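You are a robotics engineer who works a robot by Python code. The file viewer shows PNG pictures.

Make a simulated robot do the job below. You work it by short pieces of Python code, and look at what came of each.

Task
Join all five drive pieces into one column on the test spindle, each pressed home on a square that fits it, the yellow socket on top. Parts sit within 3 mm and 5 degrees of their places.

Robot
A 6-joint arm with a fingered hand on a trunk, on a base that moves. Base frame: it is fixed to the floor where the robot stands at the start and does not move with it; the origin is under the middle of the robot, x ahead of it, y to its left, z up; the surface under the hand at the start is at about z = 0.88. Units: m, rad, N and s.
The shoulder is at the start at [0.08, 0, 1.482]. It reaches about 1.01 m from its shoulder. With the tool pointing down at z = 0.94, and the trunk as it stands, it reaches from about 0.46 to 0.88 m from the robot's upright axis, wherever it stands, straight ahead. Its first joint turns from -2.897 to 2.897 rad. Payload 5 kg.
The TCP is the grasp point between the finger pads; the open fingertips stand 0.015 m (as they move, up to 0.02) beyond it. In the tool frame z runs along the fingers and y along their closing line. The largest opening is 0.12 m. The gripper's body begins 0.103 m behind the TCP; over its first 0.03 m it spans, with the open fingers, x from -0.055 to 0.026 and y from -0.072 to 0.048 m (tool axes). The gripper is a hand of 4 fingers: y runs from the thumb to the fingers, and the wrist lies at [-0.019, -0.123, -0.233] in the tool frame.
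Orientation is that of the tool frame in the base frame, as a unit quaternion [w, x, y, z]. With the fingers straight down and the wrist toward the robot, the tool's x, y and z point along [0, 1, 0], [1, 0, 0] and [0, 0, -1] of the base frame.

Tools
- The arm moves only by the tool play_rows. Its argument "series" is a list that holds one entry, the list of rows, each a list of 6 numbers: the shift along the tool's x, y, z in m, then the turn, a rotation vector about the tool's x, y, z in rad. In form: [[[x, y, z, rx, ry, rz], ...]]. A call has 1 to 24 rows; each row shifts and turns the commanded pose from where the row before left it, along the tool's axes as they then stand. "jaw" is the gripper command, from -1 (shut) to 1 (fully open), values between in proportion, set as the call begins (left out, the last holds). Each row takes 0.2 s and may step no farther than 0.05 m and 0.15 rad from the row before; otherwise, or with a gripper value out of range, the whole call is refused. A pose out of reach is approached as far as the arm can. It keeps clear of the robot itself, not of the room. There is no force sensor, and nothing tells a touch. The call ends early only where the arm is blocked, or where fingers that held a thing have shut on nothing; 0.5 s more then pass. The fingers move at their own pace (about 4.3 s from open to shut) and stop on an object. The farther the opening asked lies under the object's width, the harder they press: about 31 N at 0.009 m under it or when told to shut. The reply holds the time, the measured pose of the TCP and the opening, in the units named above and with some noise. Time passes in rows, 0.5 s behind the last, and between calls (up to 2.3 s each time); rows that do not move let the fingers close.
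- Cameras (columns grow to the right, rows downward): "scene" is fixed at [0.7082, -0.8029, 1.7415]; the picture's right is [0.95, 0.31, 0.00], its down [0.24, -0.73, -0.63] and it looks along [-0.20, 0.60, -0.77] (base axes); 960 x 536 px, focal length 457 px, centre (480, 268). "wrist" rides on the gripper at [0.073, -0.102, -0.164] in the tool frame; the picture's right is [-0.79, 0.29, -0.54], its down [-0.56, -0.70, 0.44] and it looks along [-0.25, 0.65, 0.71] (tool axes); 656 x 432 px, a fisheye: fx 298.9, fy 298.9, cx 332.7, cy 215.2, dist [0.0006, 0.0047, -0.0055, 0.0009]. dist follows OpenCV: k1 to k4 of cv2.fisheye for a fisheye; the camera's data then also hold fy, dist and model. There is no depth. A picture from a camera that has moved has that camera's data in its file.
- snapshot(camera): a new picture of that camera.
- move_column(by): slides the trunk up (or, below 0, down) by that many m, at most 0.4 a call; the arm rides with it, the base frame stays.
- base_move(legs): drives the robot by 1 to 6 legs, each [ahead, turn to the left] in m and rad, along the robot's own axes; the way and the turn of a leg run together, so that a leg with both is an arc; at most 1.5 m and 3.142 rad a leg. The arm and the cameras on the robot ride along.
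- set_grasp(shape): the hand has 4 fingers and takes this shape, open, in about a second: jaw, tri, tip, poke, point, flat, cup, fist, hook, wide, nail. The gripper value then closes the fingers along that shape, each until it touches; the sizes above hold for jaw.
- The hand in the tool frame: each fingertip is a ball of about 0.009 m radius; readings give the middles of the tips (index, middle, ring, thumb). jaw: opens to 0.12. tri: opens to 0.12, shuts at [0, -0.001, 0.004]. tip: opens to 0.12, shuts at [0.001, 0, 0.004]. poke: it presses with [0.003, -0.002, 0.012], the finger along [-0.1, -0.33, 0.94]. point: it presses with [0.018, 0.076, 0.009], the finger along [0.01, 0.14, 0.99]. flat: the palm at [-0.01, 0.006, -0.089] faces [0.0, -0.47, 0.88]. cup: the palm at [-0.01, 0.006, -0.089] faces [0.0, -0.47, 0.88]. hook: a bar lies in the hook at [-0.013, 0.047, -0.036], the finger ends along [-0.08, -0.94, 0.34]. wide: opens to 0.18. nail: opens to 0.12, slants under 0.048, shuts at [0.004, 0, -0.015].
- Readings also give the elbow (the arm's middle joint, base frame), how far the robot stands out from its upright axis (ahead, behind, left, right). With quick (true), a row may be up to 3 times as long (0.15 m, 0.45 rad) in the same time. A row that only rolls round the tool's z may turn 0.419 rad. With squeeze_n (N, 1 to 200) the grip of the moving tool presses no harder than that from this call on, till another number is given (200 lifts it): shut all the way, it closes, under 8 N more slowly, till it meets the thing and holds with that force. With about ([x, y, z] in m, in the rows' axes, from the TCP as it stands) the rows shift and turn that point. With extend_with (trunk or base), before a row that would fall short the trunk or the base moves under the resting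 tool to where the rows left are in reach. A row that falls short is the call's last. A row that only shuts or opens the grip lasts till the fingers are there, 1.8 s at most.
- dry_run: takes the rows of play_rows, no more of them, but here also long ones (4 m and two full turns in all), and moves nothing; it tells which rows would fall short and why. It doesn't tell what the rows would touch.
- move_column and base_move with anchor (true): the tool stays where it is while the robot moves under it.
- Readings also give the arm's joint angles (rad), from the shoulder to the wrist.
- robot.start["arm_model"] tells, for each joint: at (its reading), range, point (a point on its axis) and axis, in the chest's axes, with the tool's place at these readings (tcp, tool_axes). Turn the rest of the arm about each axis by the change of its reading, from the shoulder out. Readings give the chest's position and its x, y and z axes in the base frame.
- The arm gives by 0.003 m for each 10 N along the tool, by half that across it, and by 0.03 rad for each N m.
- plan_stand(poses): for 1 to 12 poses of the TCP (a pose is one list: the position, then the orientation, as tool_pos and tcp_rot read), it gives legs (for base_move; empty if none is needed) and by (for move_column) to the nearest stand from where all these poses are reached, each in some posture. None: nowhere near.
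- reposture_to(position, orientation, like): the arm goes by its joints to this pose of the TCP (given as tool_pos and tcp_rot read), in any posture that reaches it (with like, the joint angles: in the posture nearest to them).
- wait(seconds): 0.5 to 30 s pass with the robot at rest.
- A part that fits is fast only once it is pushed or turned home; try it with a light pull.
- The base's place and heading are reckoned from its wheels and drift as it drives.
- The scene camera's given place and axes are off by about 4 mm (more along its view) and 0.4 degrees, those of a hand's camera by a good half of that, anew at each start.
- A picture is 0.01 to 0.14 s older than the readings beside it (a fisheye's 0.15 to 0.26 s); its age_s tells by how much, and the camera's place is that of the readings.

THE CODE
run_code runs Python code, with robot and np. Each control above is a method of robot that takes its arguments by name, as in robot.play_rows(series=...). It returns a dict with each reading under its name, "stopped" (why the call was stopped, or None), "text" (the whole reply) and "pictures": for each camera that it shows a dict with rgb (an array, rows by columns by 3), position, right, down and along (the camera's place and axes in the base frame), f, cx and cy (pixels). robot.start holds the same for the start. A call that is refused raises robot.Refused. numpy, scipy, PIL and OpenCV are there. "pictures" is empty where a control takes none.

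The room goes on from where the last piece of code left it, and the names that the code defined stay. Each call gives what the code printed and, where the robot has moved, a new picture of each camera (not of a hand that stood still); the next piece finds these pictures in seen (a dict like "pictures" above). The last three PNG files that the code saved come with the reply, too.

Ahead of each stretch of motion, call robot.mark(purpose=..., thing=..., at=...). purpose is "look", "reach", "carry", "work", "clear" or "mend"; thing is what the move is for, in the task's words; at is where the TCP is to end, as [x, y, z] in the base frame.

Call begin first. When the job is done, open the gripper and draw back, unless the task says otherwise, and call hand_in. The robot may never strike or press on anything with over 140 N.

Request:
begin()

```text
The code runs in /workdir/runs/start0.
time: 0.0
tool_pos: [0.6767, 0.229, 1.244]
tcp_rot: [0.0, 0.707, 0.707, 0.0]
finger_gap: 0.1195
shape: jaw
fingertips: [[0.008, 0.0687, 0.0039], [-0.0152, 0.0691, 0.0051], [-0.0359, 0.0694, -0.0001], [0.0006, -0.0688, 0.0019]]
joint angles: [-0.415, 0.747, 0.0, 1.834, -0.267, -1.965, 0.234]
elbow: [0.3589, 0.1221, 1.2086]
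trunk travel left (down, up): [-0.762, 0.078]
robot x, y, heading: [-0.0002, 0.0027, 0.0]
stands out: [0.769, 0.296, 0.338, 0.338]
chest position: [-0.0004, -0.0003, 1.483]
chest axes: [[1.0, 0.0, -0.0001], [0.0, 1.0, -0.0001], [0.0001, 0.0001, 1.0]]
at 0 s; pictures: scene, wrist
```

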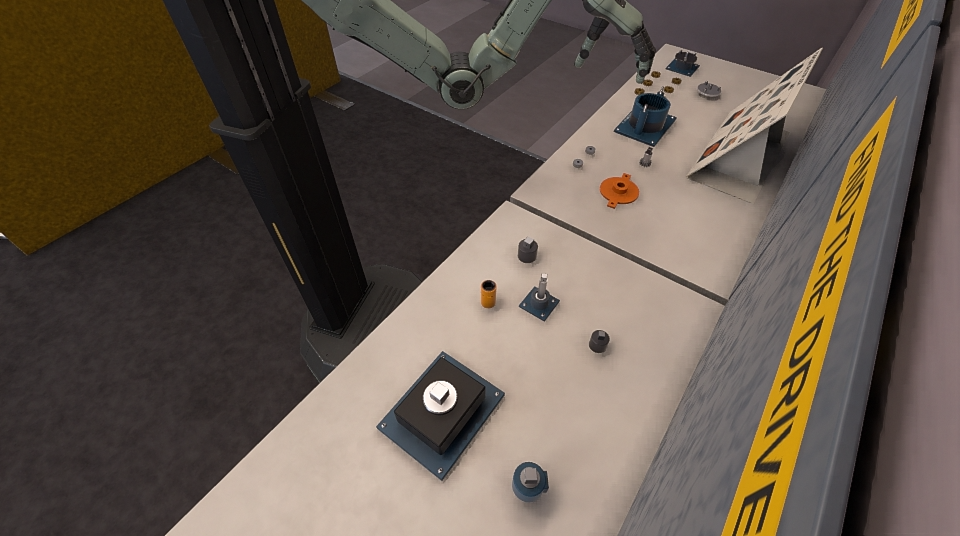

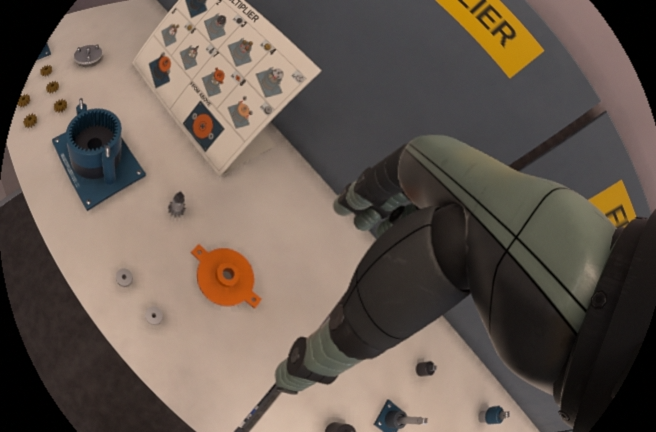

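```python
from PIL import Image
import cv2, json
print(robot.start.keys())
for k,v in robot.start.items():
    if k not in('pictures','text'): print(k,v)
P=robot.start['pictures']
for c in P: print(c,{k:v for k,v in P[c].items() if k!='rgb'})
def crop(img,x0,y0,x1,y1,s,name):
    a=cv2.resize(np.ascontiguousarray(img[y0:y1,x0:x1]),None,fx=s,fy=s,interpolation=cv2.INTER_CUBIC)
    Image.fromarray(np.clip(a,0,255).astype(np.uint8)).save(name)
crop(P['scene']['rgb'],460,220,630,370,7,'a.png')
crop(P['scene']['rgb'],370,340,570,520,6,'b.png')
```

```text
dict_keys(['stopped', 'text', 'time', 'tool_pos', 'tcp_rot', 'finger_gap', 'shape', 'fingertips', 'joint angles', 'elbow', 'trunk travel left (down, up)', 'robot x, y, heading', 'stands out', 'chest position', 'chest axes', 'pictures', 'arm_model'])
stopped None
time 0.0
tool_pos [0.6767, 0.229, 1.244]
tcp_rot [0.0, 0.707, 0.707, 0.0]
finger_gap 0.1195
shape jaw
fingertips [[0.008, 0.0687, 0.0039], [-0.0152, 0.0691, 0.0051], [-0.0359, 0.0694, -0.0001], [0.0006, -0.0688, 0.0019]]
joint angles [-0.415, 0.747, 0.0, 1.834, -0.267, -1.965, 0.234]
elbow [0.3589, 0.1221, 1.2086]
trunk travel left (down, up) [-0.762, 0.078]
robot x, y, heading [-0.0002, 0.0027, 0.0]
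stands out [0.769, 0.296, 0.338, 0.338]
chest position [-0.0004, -0.0003, 1.483]
chest axes [[1.0, 0.0, -0.0001], [0.0, 1.0, -0.0001], [0.0001, 0.0001, 1.0]]
arm_model {'at': [-0.41609, 0.74718, 0.0, 1.83504, -0.26634, -1.96576, 0.23457], 'range': [[-2.86234, 2.86234], [-1.15192, 2.16421], [0.0, 0.0], [0.03491, 2.56563], [-2.86234, 2.86234], [-2.00713, 2.00713], [-3.00197, 3.00197]], 'point': [[0.0798, -0.0001, 0.1051], [0.0798, -0.0001, 0.0001], [0.1558, 0.0334, -0.0895], [0.3589, 0.1232, -0.2722], [0.4417, 0.1598, -0.2006], [0.5539, 0.2093, -0.0047], [0.596, 0.2093, -0.0606]], 'axis': [[0.0001, 0.0001, -1.0], [0.4041, -0.9147, 0.0], [0.0, 0.0, 0.0], [0.4041, -0.9147, 0.0], [0.4853, 0.2144, 0.8476], [0.1858, -0.9726, 0.1396], [0.6019, 0.0003, -0.7986]], 'slides': [False, False, False, False, False, False, False], 'tcp': [0.6768, 0.2288, -0.2376], 'tool_axes': [[-0.0002, 1.0, 0.0003], [1.0, 0.0002, 0.0001], [0.0001, 0.0003, -1.0]]}
scene {'position': array([ 0.7082, -0.8029,  1.7415]), 'right': array([0.9499, 0.3127, 0.    ]), 'down': array([ 0.2419, -0.735 , -0.6335]), 'along': array([-0.1981,  0.6017, -0.7738]), 'f': 456.7, 'cx': 480.0, 'cy': 268.0, 'age_s': 0.029}
wrist {'position': array([0.5755, 0.3009, 1.4097]), 'right': array([ 0.2882, -0.7898,  0.5413]), 'down': array([-0.701 , -0.5592, -0.4427]), 'along': array([ 0.6523, -0.2518, -0.7149]), 'f': 298.9, 'cx': 332.7, 'cy': 215.2, 'fy': 298.9, 'dist': array([ 0.0006,  0.0047, -0.0055,  0.0009]), 'model': 'fisheye', 'age_s': 0.217}
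at 0 s; pictures: a.png, b.png
```

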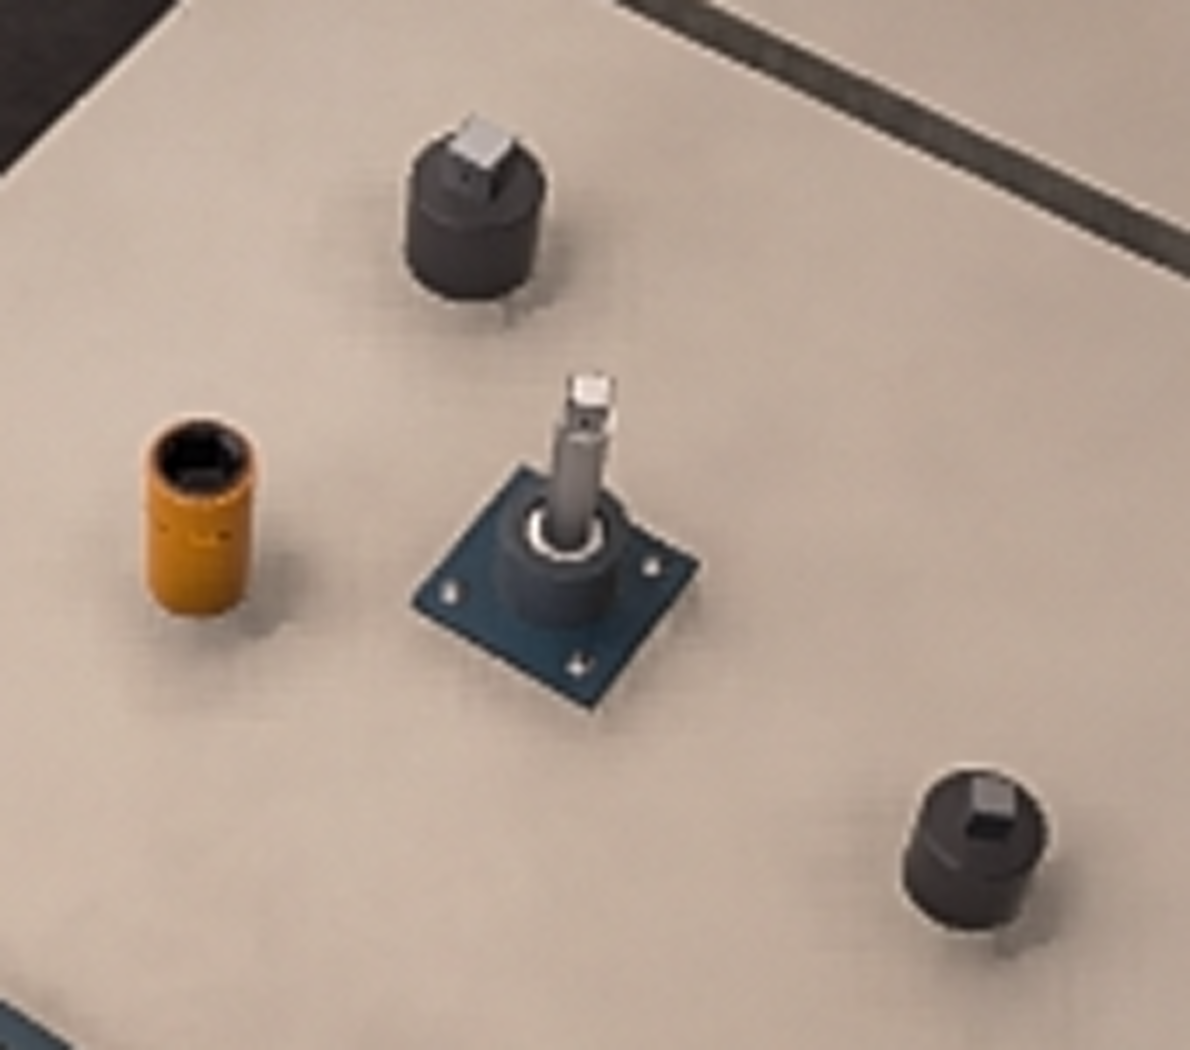

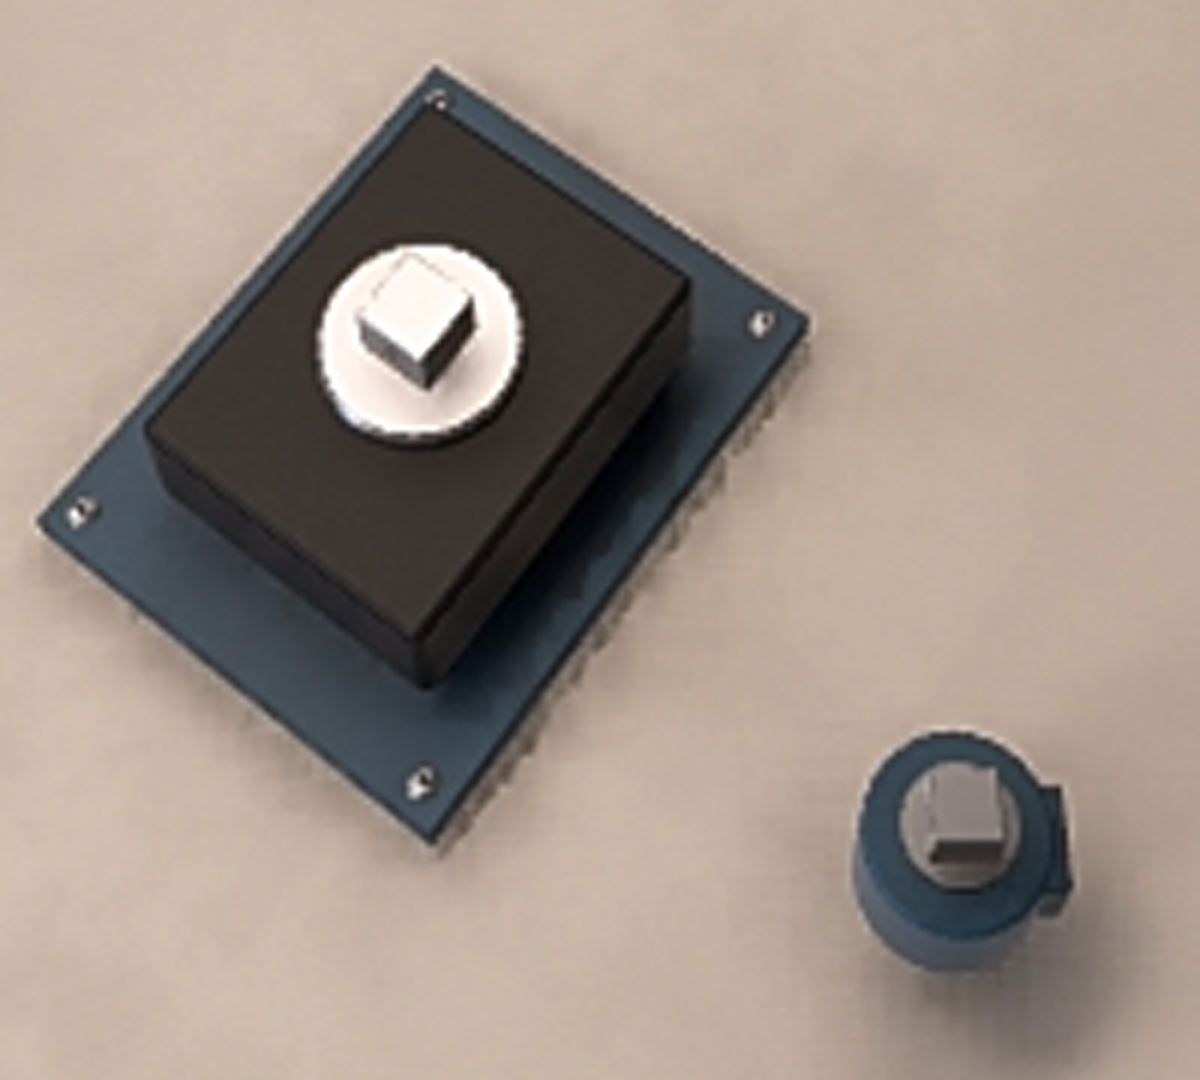

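```python
def snap(c):
    r=robot.snapshot(camera=c); return r['pictures'][c]
def avg(c,n=12):
    ps=[snap(c) for i in range(n)]
    p=dict(ps[-1]); p['rgb']=np.mean([q['rgb'].astype(np.float32) for q in ps],0)
    for k in('position','right','down','along'): p[k]=np.mean([q[k] for q in ps],0)
    return p
import time
t=time.time()
r=robot.snapshot(camera='scene'); print(r['text'], r.keys())
S0=avg('scene',16); W0=avg('wrist',8)
print(time.time()-t)
def Rc(p):
    R=np.array([p['right'],p['down'],p['along']]).T
    u,s,v=np.linalg.svd(R); return u@v
def ray(p,u,v):
    x=(u-p['cx'])/p['f']; y=(v-p['cy'])/p.get('fy',p['f'])
    if p.get('model')=='fisheye':
        td=np.hypot(x,y); th=td; k=p['dist']
        for i in range(20): th=td/(1+k[0]*th**2+k[1]*th**4+k[2]*th**6+k[3]*th**8)
        d=np.array([np.sin(th)*x/td,np.sin(th)*y/td,np.cos(th)])
    else: d=np.array([x,y,1.]); d/=np.linalg.norm(d)
    return Rc(p)@d
def onz(p,u,v,z):
    d=ray(p,u,v); return p['position']+d*(z-p['position'][2])/d[2]
def proj(p,X):
    X=np.asarray(X,float); q=(X-p['position'])@Rc(p)
    if p.get('model')=='fisheye':
        r=np.hypot(q[...,0],q[...,1]); th=np.arctan2(r,q[...,2]); k=p['dist']
        td=th*(1+k[0]*th**2+k[1]*th**4+k[2]*th**6+k[3]*th**8)
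        return np.stack([p['cx']+p['f']*td*q[...,0]/r,p['cy']+p['fy']*td*q[...,1]/r],-1)
    return np.stack([p['cx']+p['f']*q[...,0]/q[...,2],p['cy']+p['f']*q[...,1]/q[...,2]],-1)
np.set_printoptions(precision=4,suppress=True)
for n,(u,v) in dict(A=(527,255),B=(598,345),Y=(488,302),E=(539,303),T=(528,487),S=(440,415),c1=(442.5,351),c2=(505,393),c3=(442,481),c4=(376,427)).items(): print(n,onz(S0,u,v,.88))
crop(S0['rgb'],460,220,630,370,7,'a.png')
crop(S0['rgb'],370,340,570,520,6,'b.png')
crop(W0['rgb'],300,330,540,432,5,'c.png')
```

```text
taken dict_keys(['stopped', 'text', 'taken', 'pictures'])
13.413252592086792
A [ 0.586  -0.0565  0.88  ]
B [ 0.7944 -0.2564  0.88  ]
Y [ 0.5367 -0.2231  0.88  ]
E [ 0.6487 -0.1892  0.88  ]
T [ 0.7224 -0.5773  0.88  ]
S [ 0.529  -0.5053  0.88  ]
c1 [ 0.4832 -0.3741  0.88  ]
c2 [ 0.6355 -0.423   0.88  ]
c3 [ 0.5758 -0.6152  0.88  ]
c4 [ 0.4221 -0.565   0.88  ]
at 0 s; pictures: a.png, b.png, c.png
```

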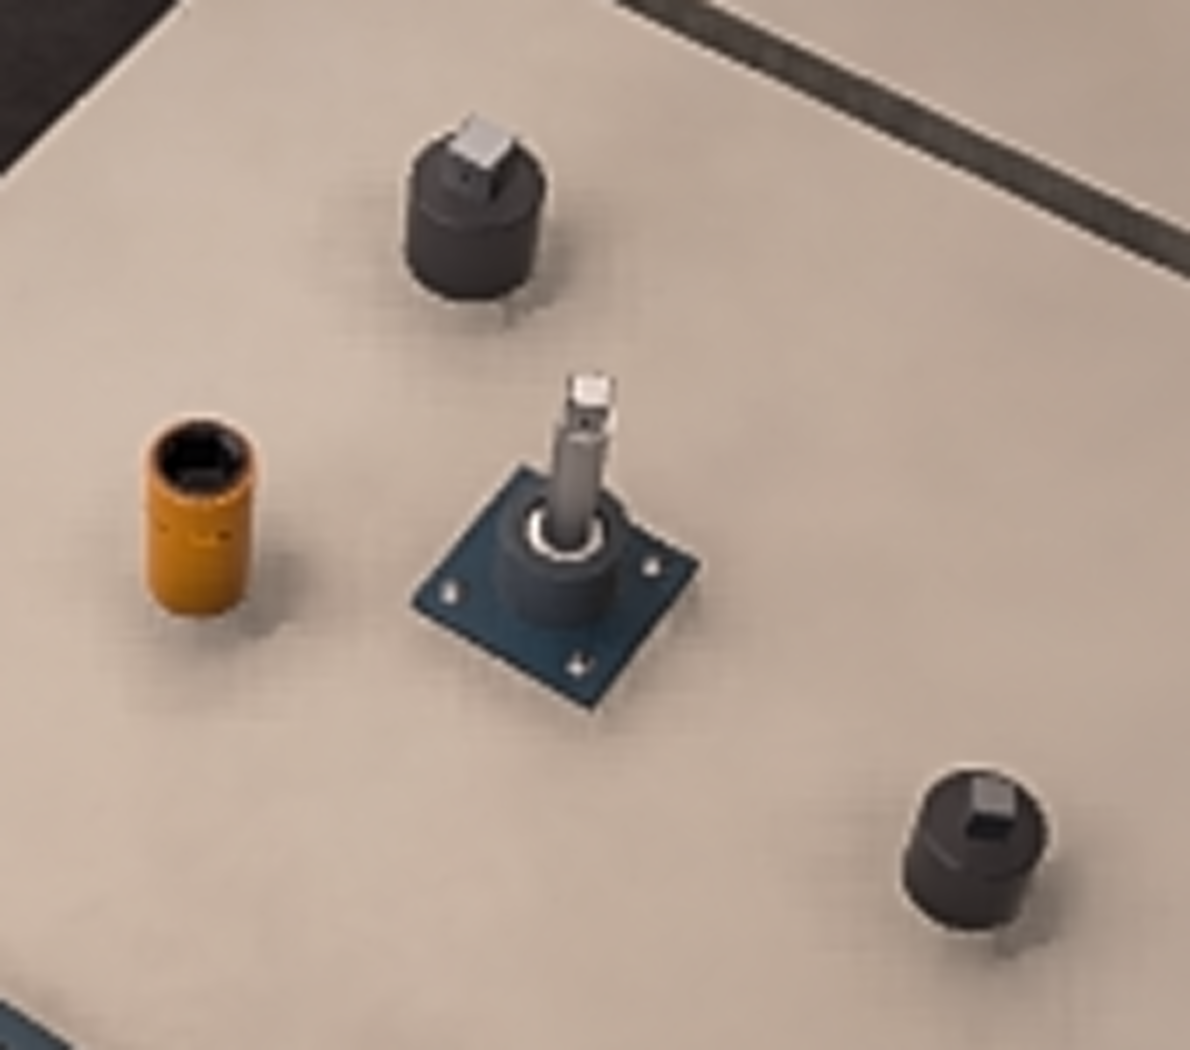

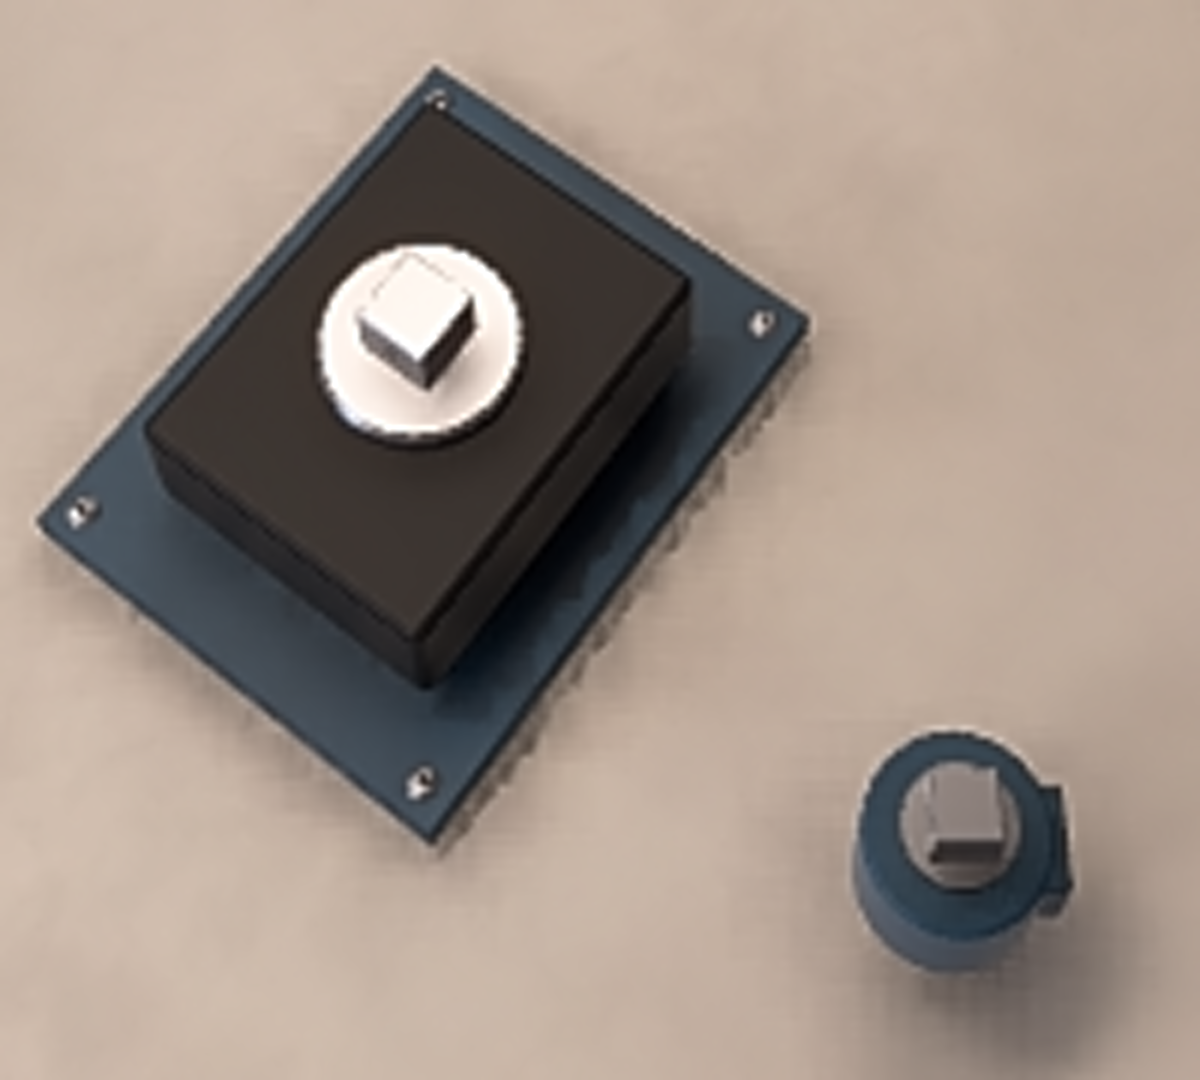

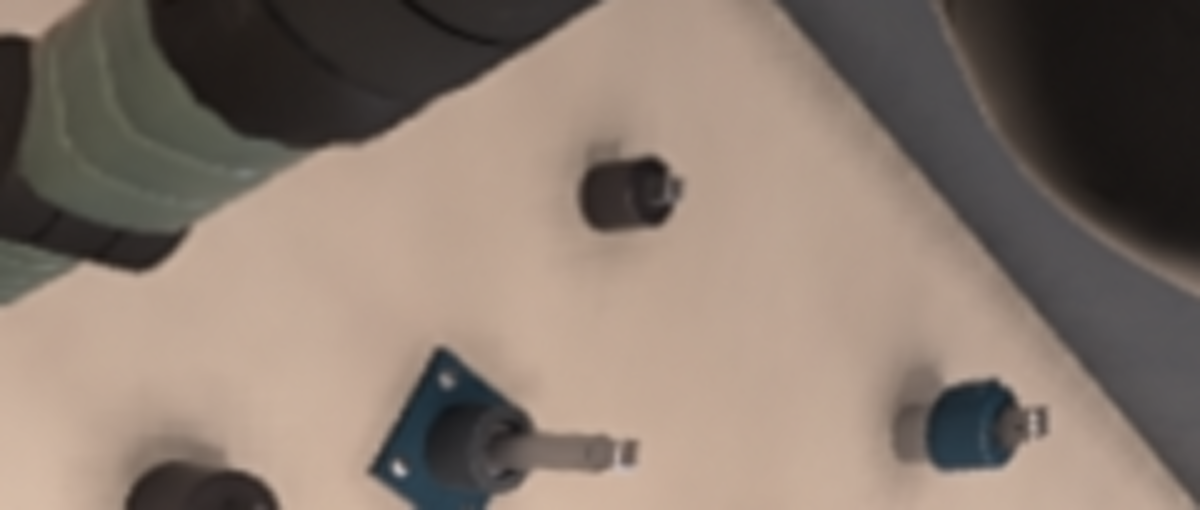

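```python
def tile(p,c,h,s,gamma=0.7,lines=None,pts=None,grid=True):
    x0=int(round(c[0]))-h; y0=int(round(c[1]))-h
    img=cv2.copyMakeBorder(p['rgb'].astype(np.float32),200,200,200,200,cv2.BORDER_CONSTANT)[y0+200:y0+200+2*h,x0+200:x0+200+2*h]
    a=cv2.resize(np.ascontiguousarray(img),None,fx=s,fy=s,interpolation=cv2.INTER_CUBIC)
    a=(255*(np.clip(a,0,255)/255)**gamma).astype(np.uint8)
    f=lambda q:((np.asarray(q)-[x0,y0]+.5)*s-.5)
    if grid:
        for u in range(x0,x0+2*h):
            if u%10==0:
                X=int(f([u,0])[0]); cv2.line(a,(X,0),(X,8),(0,0,255),1); cv2.putText(a,str(u),(X-12,20),0,.4,(0,0,255),1)
        for v in range(y0,y0+2*h):
            if v%10==0:
                Y=int(f([0,v])[1]); cv2.line(a,(0,Y),(8,Y),(0,0,255),1); cv2.putText(a,str(v),(10,Y+4),0,.4,(0,0,255),1)
    for L in lines or []:
        cv2.polylines(a,[np.round(f(L)*16).astype(np.int32)],False,(0,255,0),1,cv2.LINE_AA,4)
    if pts is not None:
        for col,Q in pts:
            for q in Q: cv2.circle(a,tuple(int(z) for z in np.round(f(q)*16)),20,col,-1,cv2.LINE_AA,4)
    return a
def save(ts,name,n=None):
    n=n or len(ts); ts=list(ts)
    while len(ts)%n: ts.append(np.zeros_like(ts[0]))
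    Image.fromarray(np.vstack([np.hstack(ts[i:i+n]) for i in range(0,len(ts),n)])).save(name)
save([tile(S0,c,20,16) for c in [(528,250),(599,341),(488,294),(542,292)]],'a.png',2)
save([tile(S0,c,22,16) for c in [(440,396),(530,482)]],'b.png',2)
```

```text
at 0 s; pictures: a.png, b.png
```

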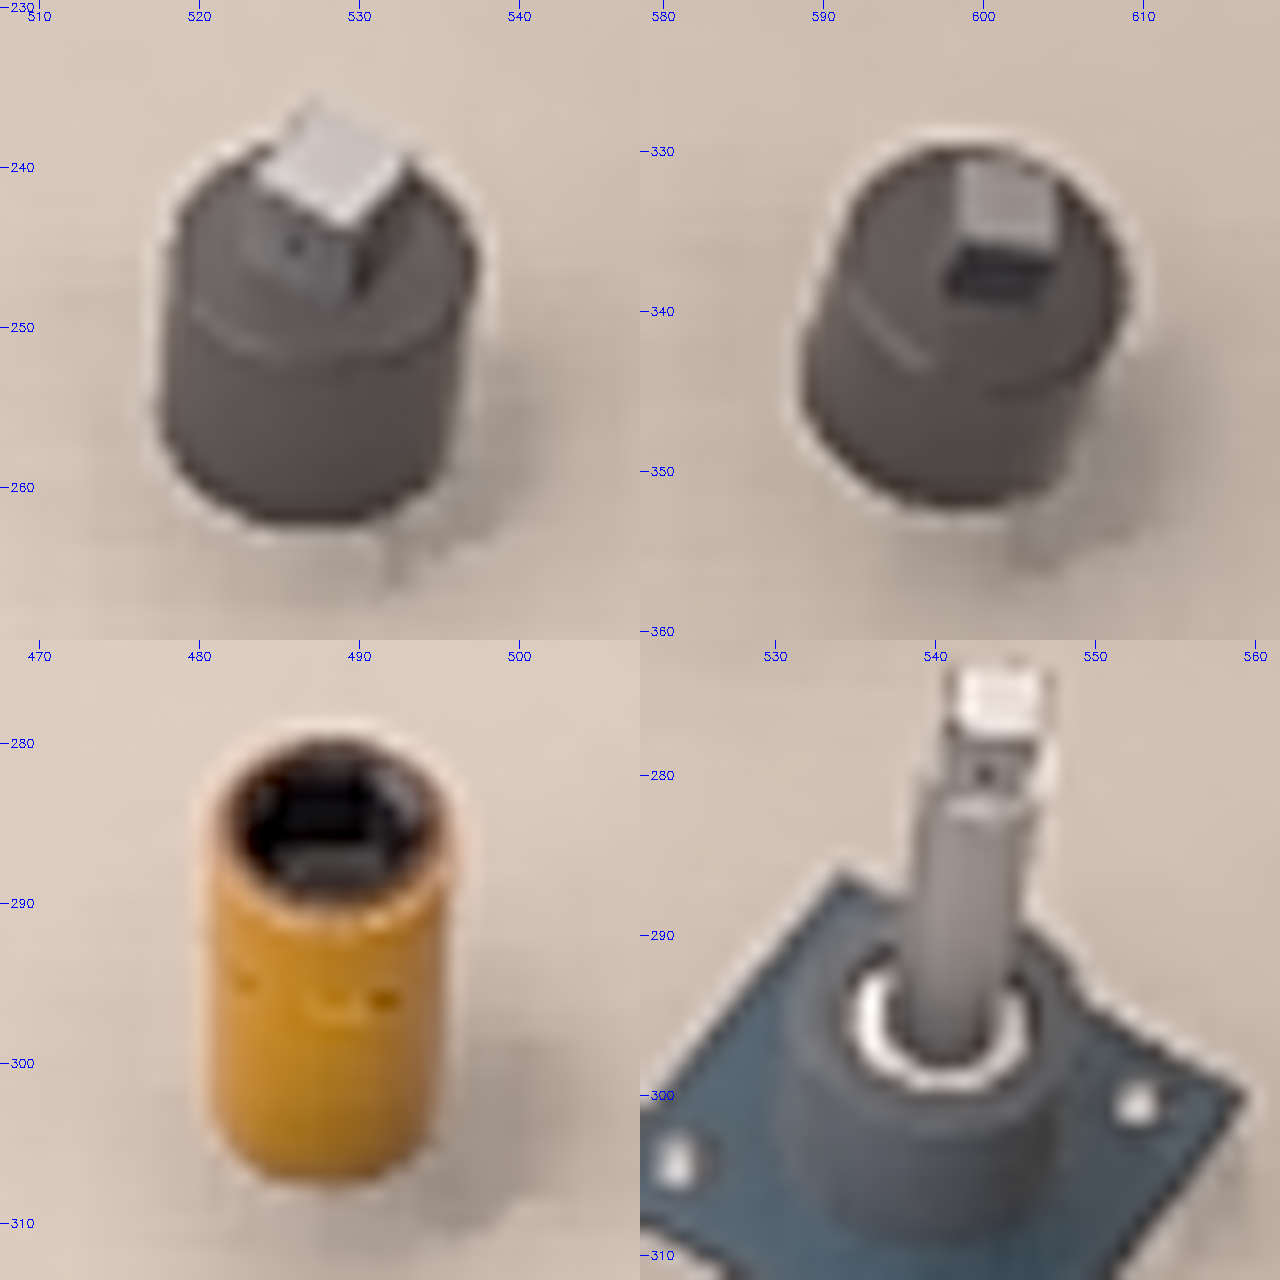

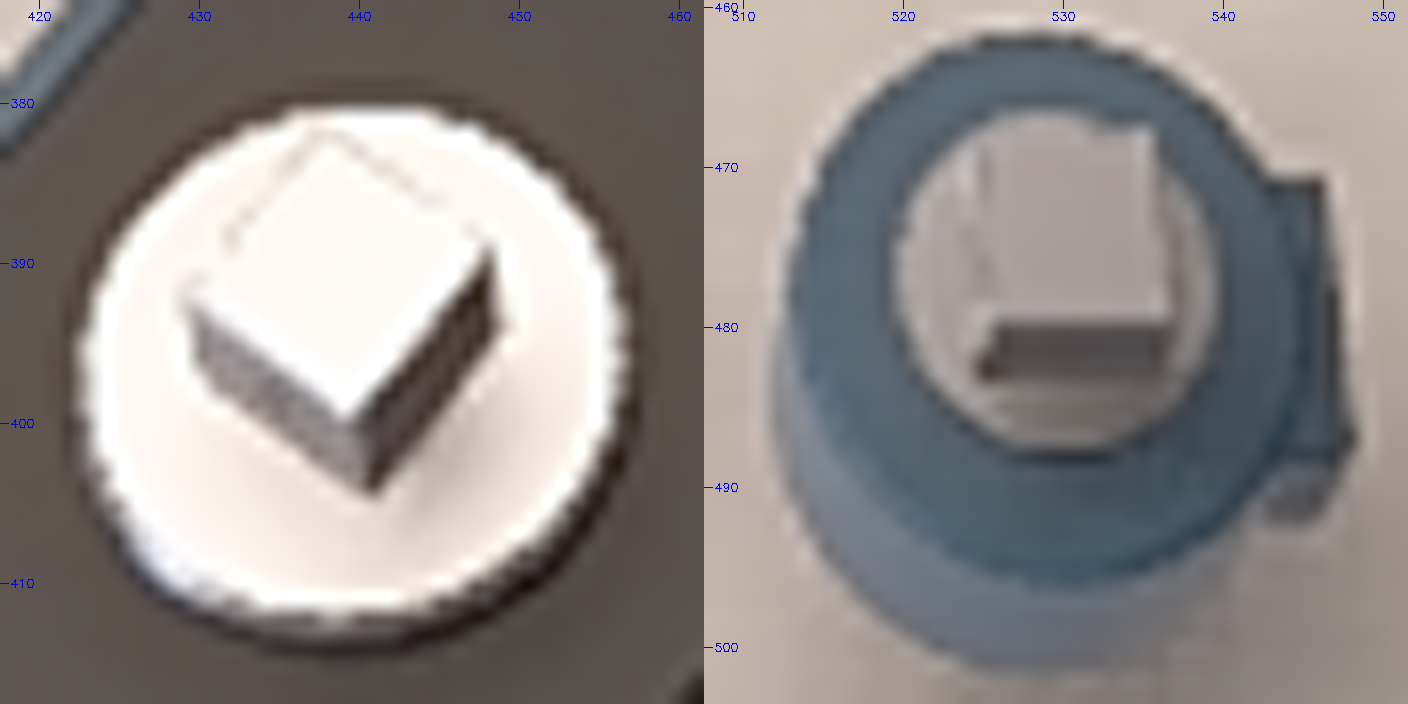

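```python
def tri(obs):
    A=np.zeros((3,3)); b=np.zeros(3)
    for p,(u,v) in obs:
        d=ray(p,u,v); M=np.eye(3)-np.outer(d,d); A+=M; b+=M@p['position']
    X=np.linalg.solve(A,b); return X,[proj(p,X)-np.array(q) for p,q in obs]
w=lambda x,y:(300+(x+.5)/5-.5,330+(y+.5)/5-.5)
print('Btop',tri([(S0,(601.5,333.2)),(W0,w(675,186))]))
print('Etop',tri([(S0,(544,275.3)),(W0,w(630,455))]))
print('Ttop',tri([(S0,(530.7,473.5)),(W0,w(1038,421))]))
print('plate corner',tri([(S0,(559.5,300)),(W0,w(441,346))]))
print('plate corner',tri([(S0,(534,285.7)),(W0,w(367,470))]))
def sq(p,c,z):
    X=np.array([onz(p,u,v,z) for u,v in c]); d=np.roll(X,-1,0)-X
    print('  ctr',X.mean(0),'sides',np.linalg.norm(d,axis=1)*1000,'ang',np.degrees(np.arctan2(d[:,1],d[:,0]))%90)
def hz(p,u,v,xy):
    d=ray(p,u,v); t=np.dot(np.array(xy)-p['position'][:2],d[:2])/np.dot(d[:2],d[:2]); return p['position']+t*d
for n,b,t,t2,wd in [('A',(526.8,255.3),(527.8,244.9),(528.2,239.8),19.2),('B',(597.7,344.2),(600.3,337.4),(601.5,333.2),18.2),('Y',(487.8,302),(488.2,285),(488.2,285),14.5),('E',(539.3,303),(540.5,295.3),(544,275.3),11)]:
    B=onz(S0,*b,.88); print(n,B,hz(S0,*t,B[:2]),hz(S0,*t2,B[:2]),'dia',wd/456.7*np.dot(B-S0['position'],S0['along']))
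sq(S0,[(523.3,241),(529.2,243.8),(533.2,238.9),(527,236)],.94)
sq(S0,[(598.5,335.7),(604.8,336.2),(604.2,331),(598.3,330.5)],.93)
sq(S0,[(541.3,277.6),(546.7,277.8),(546.5,273.2),(541.3,273)],.99)
sq(S0,[(525.8,479.5),(536.7,479.5),(535.5,467.3),(524.9,467.5)],.975)
sq(S0,[(429,392),(439.3,400.3),(448.3,389),(437.7,381.3)],.96)
for z in(.92,.93,.94): 
    print(z); sq(S0,[(370+x/6,340+y/6) for x,y in [(432,103),(690,283),(420,642),(145,430)]],z)
```

```text
Btop (array([ 0.7963, -0.2569,  0.9301]), [array([ 2.2392, -0.0376]), array([-0.3682,  1.7533])])
Etop (array([ 0.6517, -0.1933,  0.9879]), [array([1.0999, 0.1383]), array([-0.1553,  1.0744])])
Ttop (array([ 0.7242, -0.5817,  0.9778]), [array([2.7314, 0.4547]), array([-0.1284,  1.3798])])
plate corner (array([ 0.6947, -0.1695,  0.8854]), [array([1.3477, 0.1061]), array([-0.2466,  1.2725])])
plate corner (array([ 0.6293, -0.1473,  0.8843]), [array([1.3392, 0.2047]), array([-0.2363,  1.3602])])
A [ 0.5857 -0.0576  0.88  ] [ 0.5851 -0.0577  0.9185] [ 0.5846 -0.0578  0.9366] dia 0.04789880425537033
B [ 0.7935 -0.2547  0.88  ] [ 0.7933 -0.2547  0.9081] [ 0.7925 -0.2545  0.9244] dia 0.03903787985426916
Y [ 0.5362 -0.2233  0.88  ] [ 0.5363 -0.2233  0.9446] [ 0.5363 -0.2233  0.9446] dia 0.03331948828610707
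E [ 0.6493 -0.189   0.88  ] [ 0.649 -0.189  0.91 ] [ 0.649  -0.189   0.9822] dia 0.02523409398630132
  ctr [ 0.5852 -0.0613  0.94  ] sides [16.19   19.0891 17.1059 19.0955] ang [74.3783 74.2996 74.4264 77.0489]
  ctr [ 0.7919 -0.2587  0.93  ] sides [12.7519 12.3887 12.0368 12.4814] ang [12.9139 14.0505 12.5028 10.7575]
  ctr [ 0.6496 -0.1956  0.99  ] sides [11.2527 12.3303 10.9236 12.3626] ang [15.5143 14.8848 15.3869 13.3604]
  ctr [ 0.7199 -0.5814  0.975 ] sides [17.143  18.2766 16.9615 17.9685] ang [18.22   19.7279 19.2478 19.1661]
  ctr [ 0.5266 -0.4915  0.96  ] sides [25.0441 26.2594 25.1357 25.3641] ang [69.4347 72.9988 71.4913 73.2956]
0.92
  ctr [ 0.5275 -0.4903  0.92  ] sides [107.0135 137.7353 108.9804 139.3206] ang [71.4677 72.724  72.3164 71.9056]
0.93
  ctr [ 0.5297 -0.4941  0.93  ] sides [105.7108 136.0586 107.6538 137.6247] ang [71.4677 72.724  72.3164 71.9056]
0.94
  ctr [ 0.5319 -0.4979  0.94  ] sides [104.4082 134.382  106.3272 135.9287] ang [71.4677 72.724  72.3164 71.9056]
at 0 s; pictures: none, as the robot has not moved
```

```python
from scipy.spatial.transform import Rotation as Ro, Slerp
from scipy.optimize import least_squares
AM=robot.start['arm_model']; q0=np.array(AM['at']); rng=np.array(AM['range'])
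def fk(q,dz=0,full=False):
    R=np.eye(3); t=np.zeros(3); pts=[]
    for i in range(7):
        a=np.array(AM['axis'][i]); p=np.array(AM['point'][i]); pts.append(R@p+t+[0,0,1.482+dz])
        if np.linalg.norm(a)<.1: continue
        Ri=Ro.from_rotvec(a/np.linalg.norm(a)*(q[i]-q0[i])).as_matrix()
        t=t+R@(p-Ri@p); R=R@Ri
    o=(R@np.array(AM['tcp'])+t+[0,0,1.482+dz], R@np.array(AM['tool_axes']).T)
    return o+(pts,) if full else o
def Rd(psi):
    a=np.radians(psi); y=np.array([np.cos(a),np.sin(a),0]); z=np.array([0,0,-1.]); return np.array([np.cross(y,z),y,z]).T
idx=[0,1,3,4,5,6]
def ik(p,R,dz=0,qi=None):
    qi=q0.copy() if qi is None else np.array(qi,float)
    qi[0]=-np.arctan2(p[1],p[0]-.08)
    def f(x):
        q=q0.copy(); q[idx]=x; pp,RR=fk(q,dz); return np.r_[pp-p,.3*Ro.from_matrix(RR@R.T).as_rotvec()]
    s=least_squares(f,qi[idx],method='lm'); q=q0.copy(); q[idx]=s.x
    m=np.minimum(q-rng[:,0],rng[:,1]-q)[idx].min()
    return q,(m if s.cost<1e-8 else -9)
for n,p in dict(A=(.585,-.058,.90),T=(.72,-.58,.93),Tup=(.72,-.58,1.08),B=(.793,-.255,.90),E=(.649,-.19,.94),Y=(.536,-.223,.92),Yup=(.536,-.223,1.1),S1=(.527,-.492,.96),S2=(.527,-.492,1.06),S3=(.527,-.492,1.15),S4=(.527,-.492,1.23),S5=(.527,-.492,1.28)).items():
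    print(n,[(psi,round(ik(np.array(p),Rd(psi))[1],2)) for psi in range(-110,51,20)])
for i in range(4):
    p=snap('wrist'); print(p['position'],p['along'])
```

```text
A [(-110, np.float64(0.04)), (-90, np.float64(0.19)), (-70, np.float64(0.38)), (-50, np.float64(0.57)), (-30, np.float64(0.73)), (-10, np.float64(0.74)), (10, np.float64(0.75)), (30, np.float64(0.62)), (50, np.float64(0.45))]
T [(-110, -9), (-90, -9), (-70, -9), (-50, -9), (-30, -9), (-10, -9), (10, -9), (30, -9), (50, -9)]
Tup [(-110, -9), (-90, -9), (-70, -9), (-50, -9), (-30, -9), (-10, -9), (10, -9), (30, -9), (50, -9)]
B [(-110, -9), (-90, -9), (-70, -9), (-50, np.float64(0.63)), (-30, np.float64(0.72)), (-10, np.float64(0.65)), (10, np.float64(0.2)), (30, -9), (50, -9)]
E [(-110, np.float64(0.18)), (-90, np.float64(0.33)), (-70, np.float64(0.49)), (-50, np.float64(0.64)), (-30, np.float64(0.74)), (-10, np.float64(0.74)), (10, np.float64(0.66)), (30, np.float64(0.54)), (50, np.float64(0.4))]
Y [(-110, np.float64(0.14)), (-90, np.float64(0.33)), (-70, np.float64(0.52)), (-50, np.float64(0.67)), (-30, np.float64(0.68)), (-10, np.float64(0.7)), (10, np.float64(0.57)), (30, np.float64(0.41)), (50, np.float64(0.25))]
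Yup [(-110, np.float64(-0.21)), (-90, np.float64(-0.06)), (-70, np.float64(0.07)), (-50, np.float64(0.16)), (-30, np.float64(0.21)), (-10, np.float64(0.19)), (10, np.float64(0.12)), (30, np.float64(0.02)), (50, np.float64(-0.11))]
S1 [(-110, np.float64(0.46)), (-90, np.float64(0.61)), (-70, np.float64(0.73)), (-50, np.float64(0.78)), (-30, np.float64(0.75)), (-10, np.float64(0.67)), (10, np.float64(0.56)), (30, np.float64(0.48)), (50, -9)]
S2 [(-110, np.float64(0.26)), (-90, np.float64(0.38)), (-70, np.float64(0.48)), (-50, np.float64(0.52)), (-30, np.float64(0.51)), (-10, np.float64(0.44)), (10, np.float64(0.34)), (30, np.float64(0.24)), (50, np.float64(0.19))]
S3 [(-110, np.float64(0.1)), (-90, np.float64(0.2)), (-70, np.float64(0.28)), (-50, np.float64(0.31)), (-30, np.float64(0.31)), (-10, np.float64(0.26)), (10, np.float64(0.18)), (30, np.float64(0.09)), (50, np.float64(0.01))]
S4 [(-110, np.float64(-0.02)), (-90, np.float64(0.06)), (-70, np.float64(0.12)), (-50, np.float64(0.15)), (-30, np.float64(0.15)), (-10, np.float64(0.12)), (10, np.float64(0.06)), (30, np.float64(-0.02)), (50, np.float64(-0.1))]
S5 [(-110, np.float64(-0.08)), (-90, np.float64(-0.01)), (-70, np.float64(0.03)), (-50, np.float64(0.06)), (-30, np.float64(0.06)), (-10, np.float64(0.05)), (10, np.float64(-0.0)), (30, np.float64(-0.07)), (50, np.float64(-0.15))]
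[0.5755 0.3009 1.4097] [ 0.6523 -0.2518 -0.7149]
[0.5755 0.3009 1.4097] [ 0.6523 -0.2518 -0.7149]
[0.5755 0.3009 1.4097] [ 0.6523 -0.2518 -0.7149]
[0.5755 0.3009 1.4097] [ 0.6523 -0.2518 -0.7149]
at 0 s; pictures: none, as the robot has not moved
```

```python
for dz in(-.1,-.15,-.2,-.25,-.3):
  print(dz)
  for n,p in dict(T=(.72,-.58,.92),Tup=(.70,-.57,1.07),S1=(.527,-.492,.96),S2=(.527,-.492,1.10)).items():
    print('  ',n,[(psi,round(float(ik(np.array(p),Rd(psi),dz)[1]),2)) for psi in range(-110,21,15)])
def quat(R):
    x,y,z,w=Ro.from_matrix(R).as_quat(); return [w,x,y,z]
print(robot.plan_stand(poses=[[.72,-.58,.92]+quat(Rd(-60)),[.527,-.492,1.08]+quat(Rd(-7))])['text'])
```

```text
-0.1
   T [(-110, -9.0), (-95, -9.0), (-80, -9.0), (-65, -9.0), (-50, -9.0), (-35, -9.0), (-20, -9.0), (-5, -9.0), (10, -9.0)]
   Tup [(-110, -9.0), (-95, -9.0), (-80, 0.52), (-65, 0.69), (-50, 0.73), (-35, 0.67), (-20, 0.46), (-5, -9.0), (10, -9.0)]
   S1 [(-110, 0.26), (-95, 0.35), (-80, 0.44), (-65, 0.5), (-50, 0.52), (-35, 0.52), (-20, 0.48), (-5, 0.42), (10, 0.34)]
   S2 [(-110, 0.02), (-95, 0.09), (-80, 0.15), (-65, 0.19), (-50, 0.21), (-35, 0.21), (-20, 0.19), (-5, 0.16), (10, 0.1)]
-0.15
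   T [(-110, -9.0), (-95, -9.0), (-80, -9.0), (-65, -9.0), (-50, -9.0), (-35, -9.0), (-20, -9.0), (-5, -9.0), (10, -9.0)]
   Tup [(-110, -9.0), (-95, -9.0), (-80, 0.58), (-65, 0.65), (-50, 0.68), (-35, 0.71), (-20, 0.52), (-5, -9.0), (10, -9.0)]
   S1 [(-110, 0.17), (-95, 0.25), (-80, 0.33), (-65, 0.38), (-50, 0.4), (-35, 0.4), (-20, 0.37), (-5, 0.32), (10, 0.25)]
   S2 [(-110, -0.05), (-95, 0.01), (-80, 0.06), (-65, 0.09), (-50, 0.11), (-35, 0.12), (-20, 0.11), (-5, 0.08), (10, 0.04)]
-0.2
   T [(-110, -9.0), (-95, -9.0), (-80, -9.0), (-65, -9.0), (-50, 0.24), (-35, -9.0), (-20, -9.0), (-5, -9.0), (10, -9.0)]
   Tup [(-110, -9.0), (-95, -9.0), (-80, 0.57), (-65, 0.58), (-50, 0.61), (-35, 0.64), (-20, 0.53), (-5, -9.0), (10, -9.0)]
   S1 [(-110, 0.08), (-95, 0.16), (-80, 0.23), (-65, 0.27), (-50, 0.29), (-35, 0.29), (-20, 0.27), (-5, 0.22), (10, 0.16)]
   S2 [(-110, -0.11), (-95, -0.05), (-80, -0.02), (-65, 0.01), (-50, 0.02), (-35, 0.03), (-20, 0.03), (-5, 0.01), (10, -0.02)]
-0.25
   T [(-110, -9.0), (-95, -9.0), (-80, -9.0), (-65, 0.36), (-50, 0.45), (-35, 0.31), (-20, -9.0), (-5, -9.0), (10, -9.0)]
   Tup [(-110, -9.0), (-95, -9.0), (-80, 0.53), (-65, 0.53), (-50, 0.56), (-35, 0.59), (-20, 0.48), (-5, -9.0), (10, -9.0)]
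   S1 [(-110, 0.01), (-95, 0.08), (-80, 0.13), (-65, 0.17), (-50, 0.19), (-35, 0.19), (-20, 0.17), (-5, 0.14), (10, 0.09)]
   S2 [(-110, -0.15), (-95, -0.11), (-80, -0.08), (-65, -0.06), (-50, -0.05), (-35, -0.04), (-20, -0.03), (-5, -0.04), (10, -0.07)]
-0.3
   T [(-110, -9.0), (-95, -9.0), (-80, -9.0), (-65, 0.44), (-50, 0.52), (-35, 0.41), (-20, -9.0), (-5, -9.0), (10, -9.0)]
   Tup [(-110, -9.0), (-95, -9.0), (-80, 0.42), (-65, 0.51), (-50, 0.53), (-35, 0.56), (-20, 0.32), (-5, -9.0), (10, -9.0)]
   S1 [(-110, -0.06), (-95, -0.0), (-80, 0.04), (-65, 0.07), (-50, 0.09), (-35, 0.1), (-20, 0.09), (-5, 0.07), (10, 0.02)]
   S2 [(-110, -0.19), (-95, -0.16), (-80, -0.14), (-65, -0.12), (-50, -0.11), (-35, -0.1), (-20, -0.09), (-5, -0.09), (10, -0.11)]
legs: [[0.0, -0.983], [0.2704, 0.0], [0.0, 0.983]]
by: 0.0
at 0 s; pictures: scene, wrist
```

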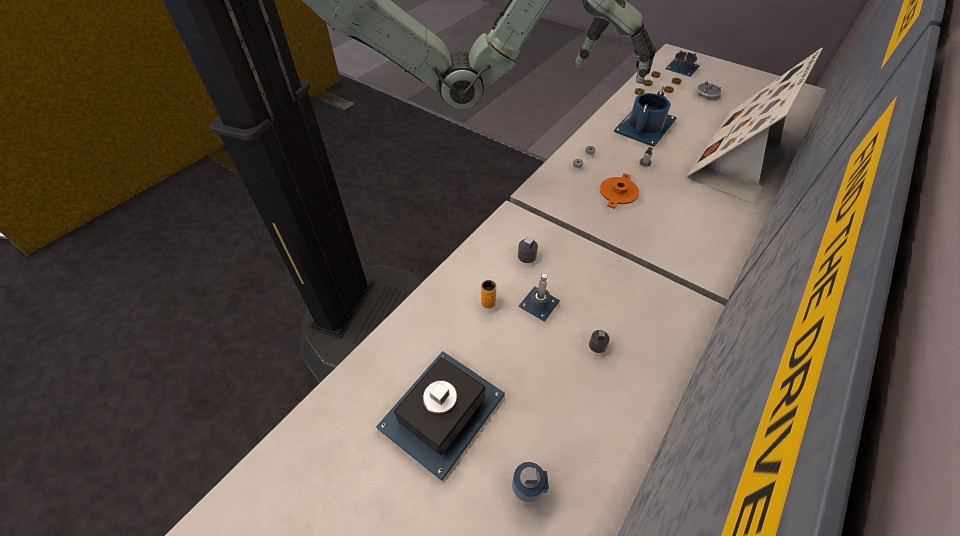

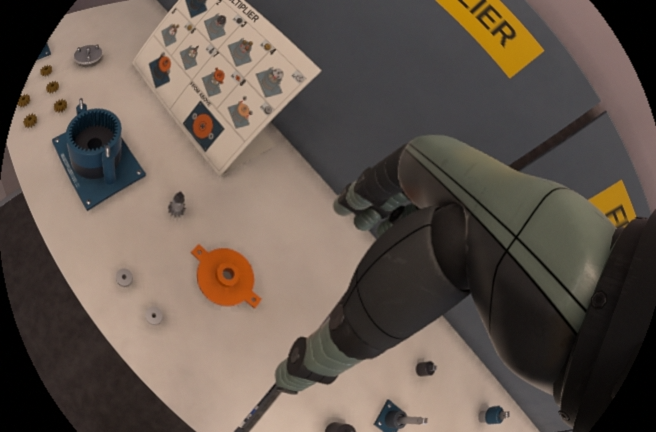

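```python
CP=np.array(robot.start['tool_pos']); CR=Rd(0); LAST=robot.start; LOG=[]; V={}
def meas(r=None):
    r=r or LAST; w,x,y,z=r['tcp_rot']; return np.array(r['tool_pos']),Ro.from_quat([x,y,z,w]).as_matrix()
def yaw(R): return np.degrees(np.arctan2(R[1,1],R[0,1]))
def report(r):
    p,R=meas(r)
    print('t',r['time'],'stop',r['stopped'],'cmd',CP,'meas',p,'d mm',np.round((p-CP)*1000,1),'drot deg',np.round(np.degrees(Ro.from_matrix(R@CR.T).as_rotvec()),2),'yaw %.2f'%yaw(R),'gap',r['finger_gap'],'chest',r['chest position'][2])
def play(poses,quiet=False,**kw):
    global CP,CR,LAST
    for k in range(0,len(poses),24):
        rows=[]; p0,R0=CP,CR
        for p,R in poses[k:k+24]:
            rows.append([float(x) for x in np.r_[R0.T@(p-p0),Ro.from_matrix(R0.T@R).as_rotvec()]]); p0,R0=np.array(p,float),R
        r=robot.play_rows(series=[rows],**kw); CP,CR=p0,R0; LAST=r; LOG.append((CP.copy(),CR.copy(),r))
        if not quiet: report(r)
        if r['stopped']: print(r['text']); break
    return r
def path(wps,R1=None,vmax=.04,wmax=.11,blend=.03,rspan=(0,1),nmin=2):
    pts=np.array([CP]+[np.array(w,float) for w in wps]); R1=CR if R1 is None else R1
    dense=[pts[0]]
    for i in range(1,len(pts)-1):
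        a,b,c=pts[i-1:i+2]; la=np.linalg.norm(a-b); lc=np.linalg.norm(c-b)
        s=b+(a-b)*min(blend/la,.5); e=b+(c-b)*min(blend/lc,.5)
        dense+=[(1-t)**2*s+2*t*(1-t)*b+t*t*e for t in np.linspace(0,1,15)]
    dense=np.array(dense+[pts[-1]]); L=np.r_[0,np.cumsum(np.linalg.norm(np.diff(dense,axis=0),axis=1)+1e-9)]
    rv=Ro.from_matrix(R1@CR.T).as_rotvec()
    for n in range(nmin,80):
        k=np.arange(n)+.5; v=np.minimum(1,np.minimum(k,n-k)/2.5); s=np.cumsum(v)/v.sum()
        f=np.clip((s-rspan[0])/(rspan[1]-rspan[0]),0,1)
        if np.diff(np.r_[0,s]).max()*L[-1]<=vmax and np.diff(np.r_[0,f]).max()*np.linalg.norm(rv)<=wmax: break
    return [(np.array([np.interp(x*L[-1],L,dense[:,j]) for j in range(3)]),Ro.from_rotvec(rv*g).as_matrix()@CR) for x,g in zip(s,f)]
def keep(name,n=4):
    V[name]=dict(w=avg('wrist',n),s=avg('scene',n),r=LAST,cp=CP.copy(),cr=CR.copy()); return V[name]
robot.mark(purpose='reach',thing='big black adapter (drive piece)',at=[0.585,-0.058,0.908])
r=robot.set_grasp(shape='tri'); print(r['text'])
r=play(path([(0.600,-0.045,1.06)],Rd(-25)),jaw=0.35); print(r['text'])
v=keep('A0')
crop(v['w']['rgb'],0,0,656,432,2,'a.png')
```

```text
time: 0.9
tool_pos: [0.6766, 0.2291, 1.2441]
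tcp_rot: [0.0, 0.707, 0.707, 0.0]
finger_gap: 0.1184
shape: tri
fingertips: [[0.011, 0.0684, 0.0037], [-0.012, 0.0692, 0.0049], [-0.0332, -0.0081, -0.0632], [-0.0003, -0.0702, 0.0021]]
joint angles: [-0.415, 0.747, 0.0, 1.834, -0.267, -1.965, 0.234]
elbow: [0.3589, 0.1221, 1.2086]
trunk travel left (down, up): [-0.762, 0.078]
robot x, y, heading: [-0.0002, 0.0027, 0.0]
stands out: [0.769, 0.296, 0.338, 0.338]
chest position: [-0.0005, -0.0003, 1.483]
chest axes: [[1.0, 0.0, 0.0], [0.0, 1.0, -0.0001], [0.0, 0.0001, 1.0]]
t 3.6 stop None cmd [ 0.6   -0.045  1.06 ] meas [ 0.5997 -0.0466  1.0605] d mm [-0.3 -1.6  0.5] drot deg [ 0.12 -0.19  0.25] yaw -24.75 gap 0.0802 chest 1.483
time: 3.6
tool_pos: [0.5997, -0.0466, 1.0605]
tcp_rot: [0.0, 0.842, 0.539, 0.002]
finger_gap: 0.0802
shape: tri
fingertips: [[0.0103, 0.0495, 0.0045], [-0.0118, 0.0489, 0.0049], [-0.0325, -0.009, -0.0651], [0.0, -0.0502, 0.0041]]
joint angles: [0.03, 0.209, 0.0, 2.101, -0.237, -1.698, 0.297]
elbow: [0.2011, -0.0038, 1.0901]
joints allow a turn about the tool's z of: [0.873, -1.571]
trunk travel left (down, up): [-0.762, 0.078]
robot x, y, heading: [-0.0002, 0.0027, 0.0]
stands out: [0.677, 0.296, 0.338, 0.338]
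chest position: [-0.0004, -0.0007, 1.483]
chest axes: [[1.0, 0.0, -0.0001], [0.0, 1.0, 0.0002], [0.0001, -0.0002, 1.0]]
at 4 s; pictures: scene, wrist, a.png
```

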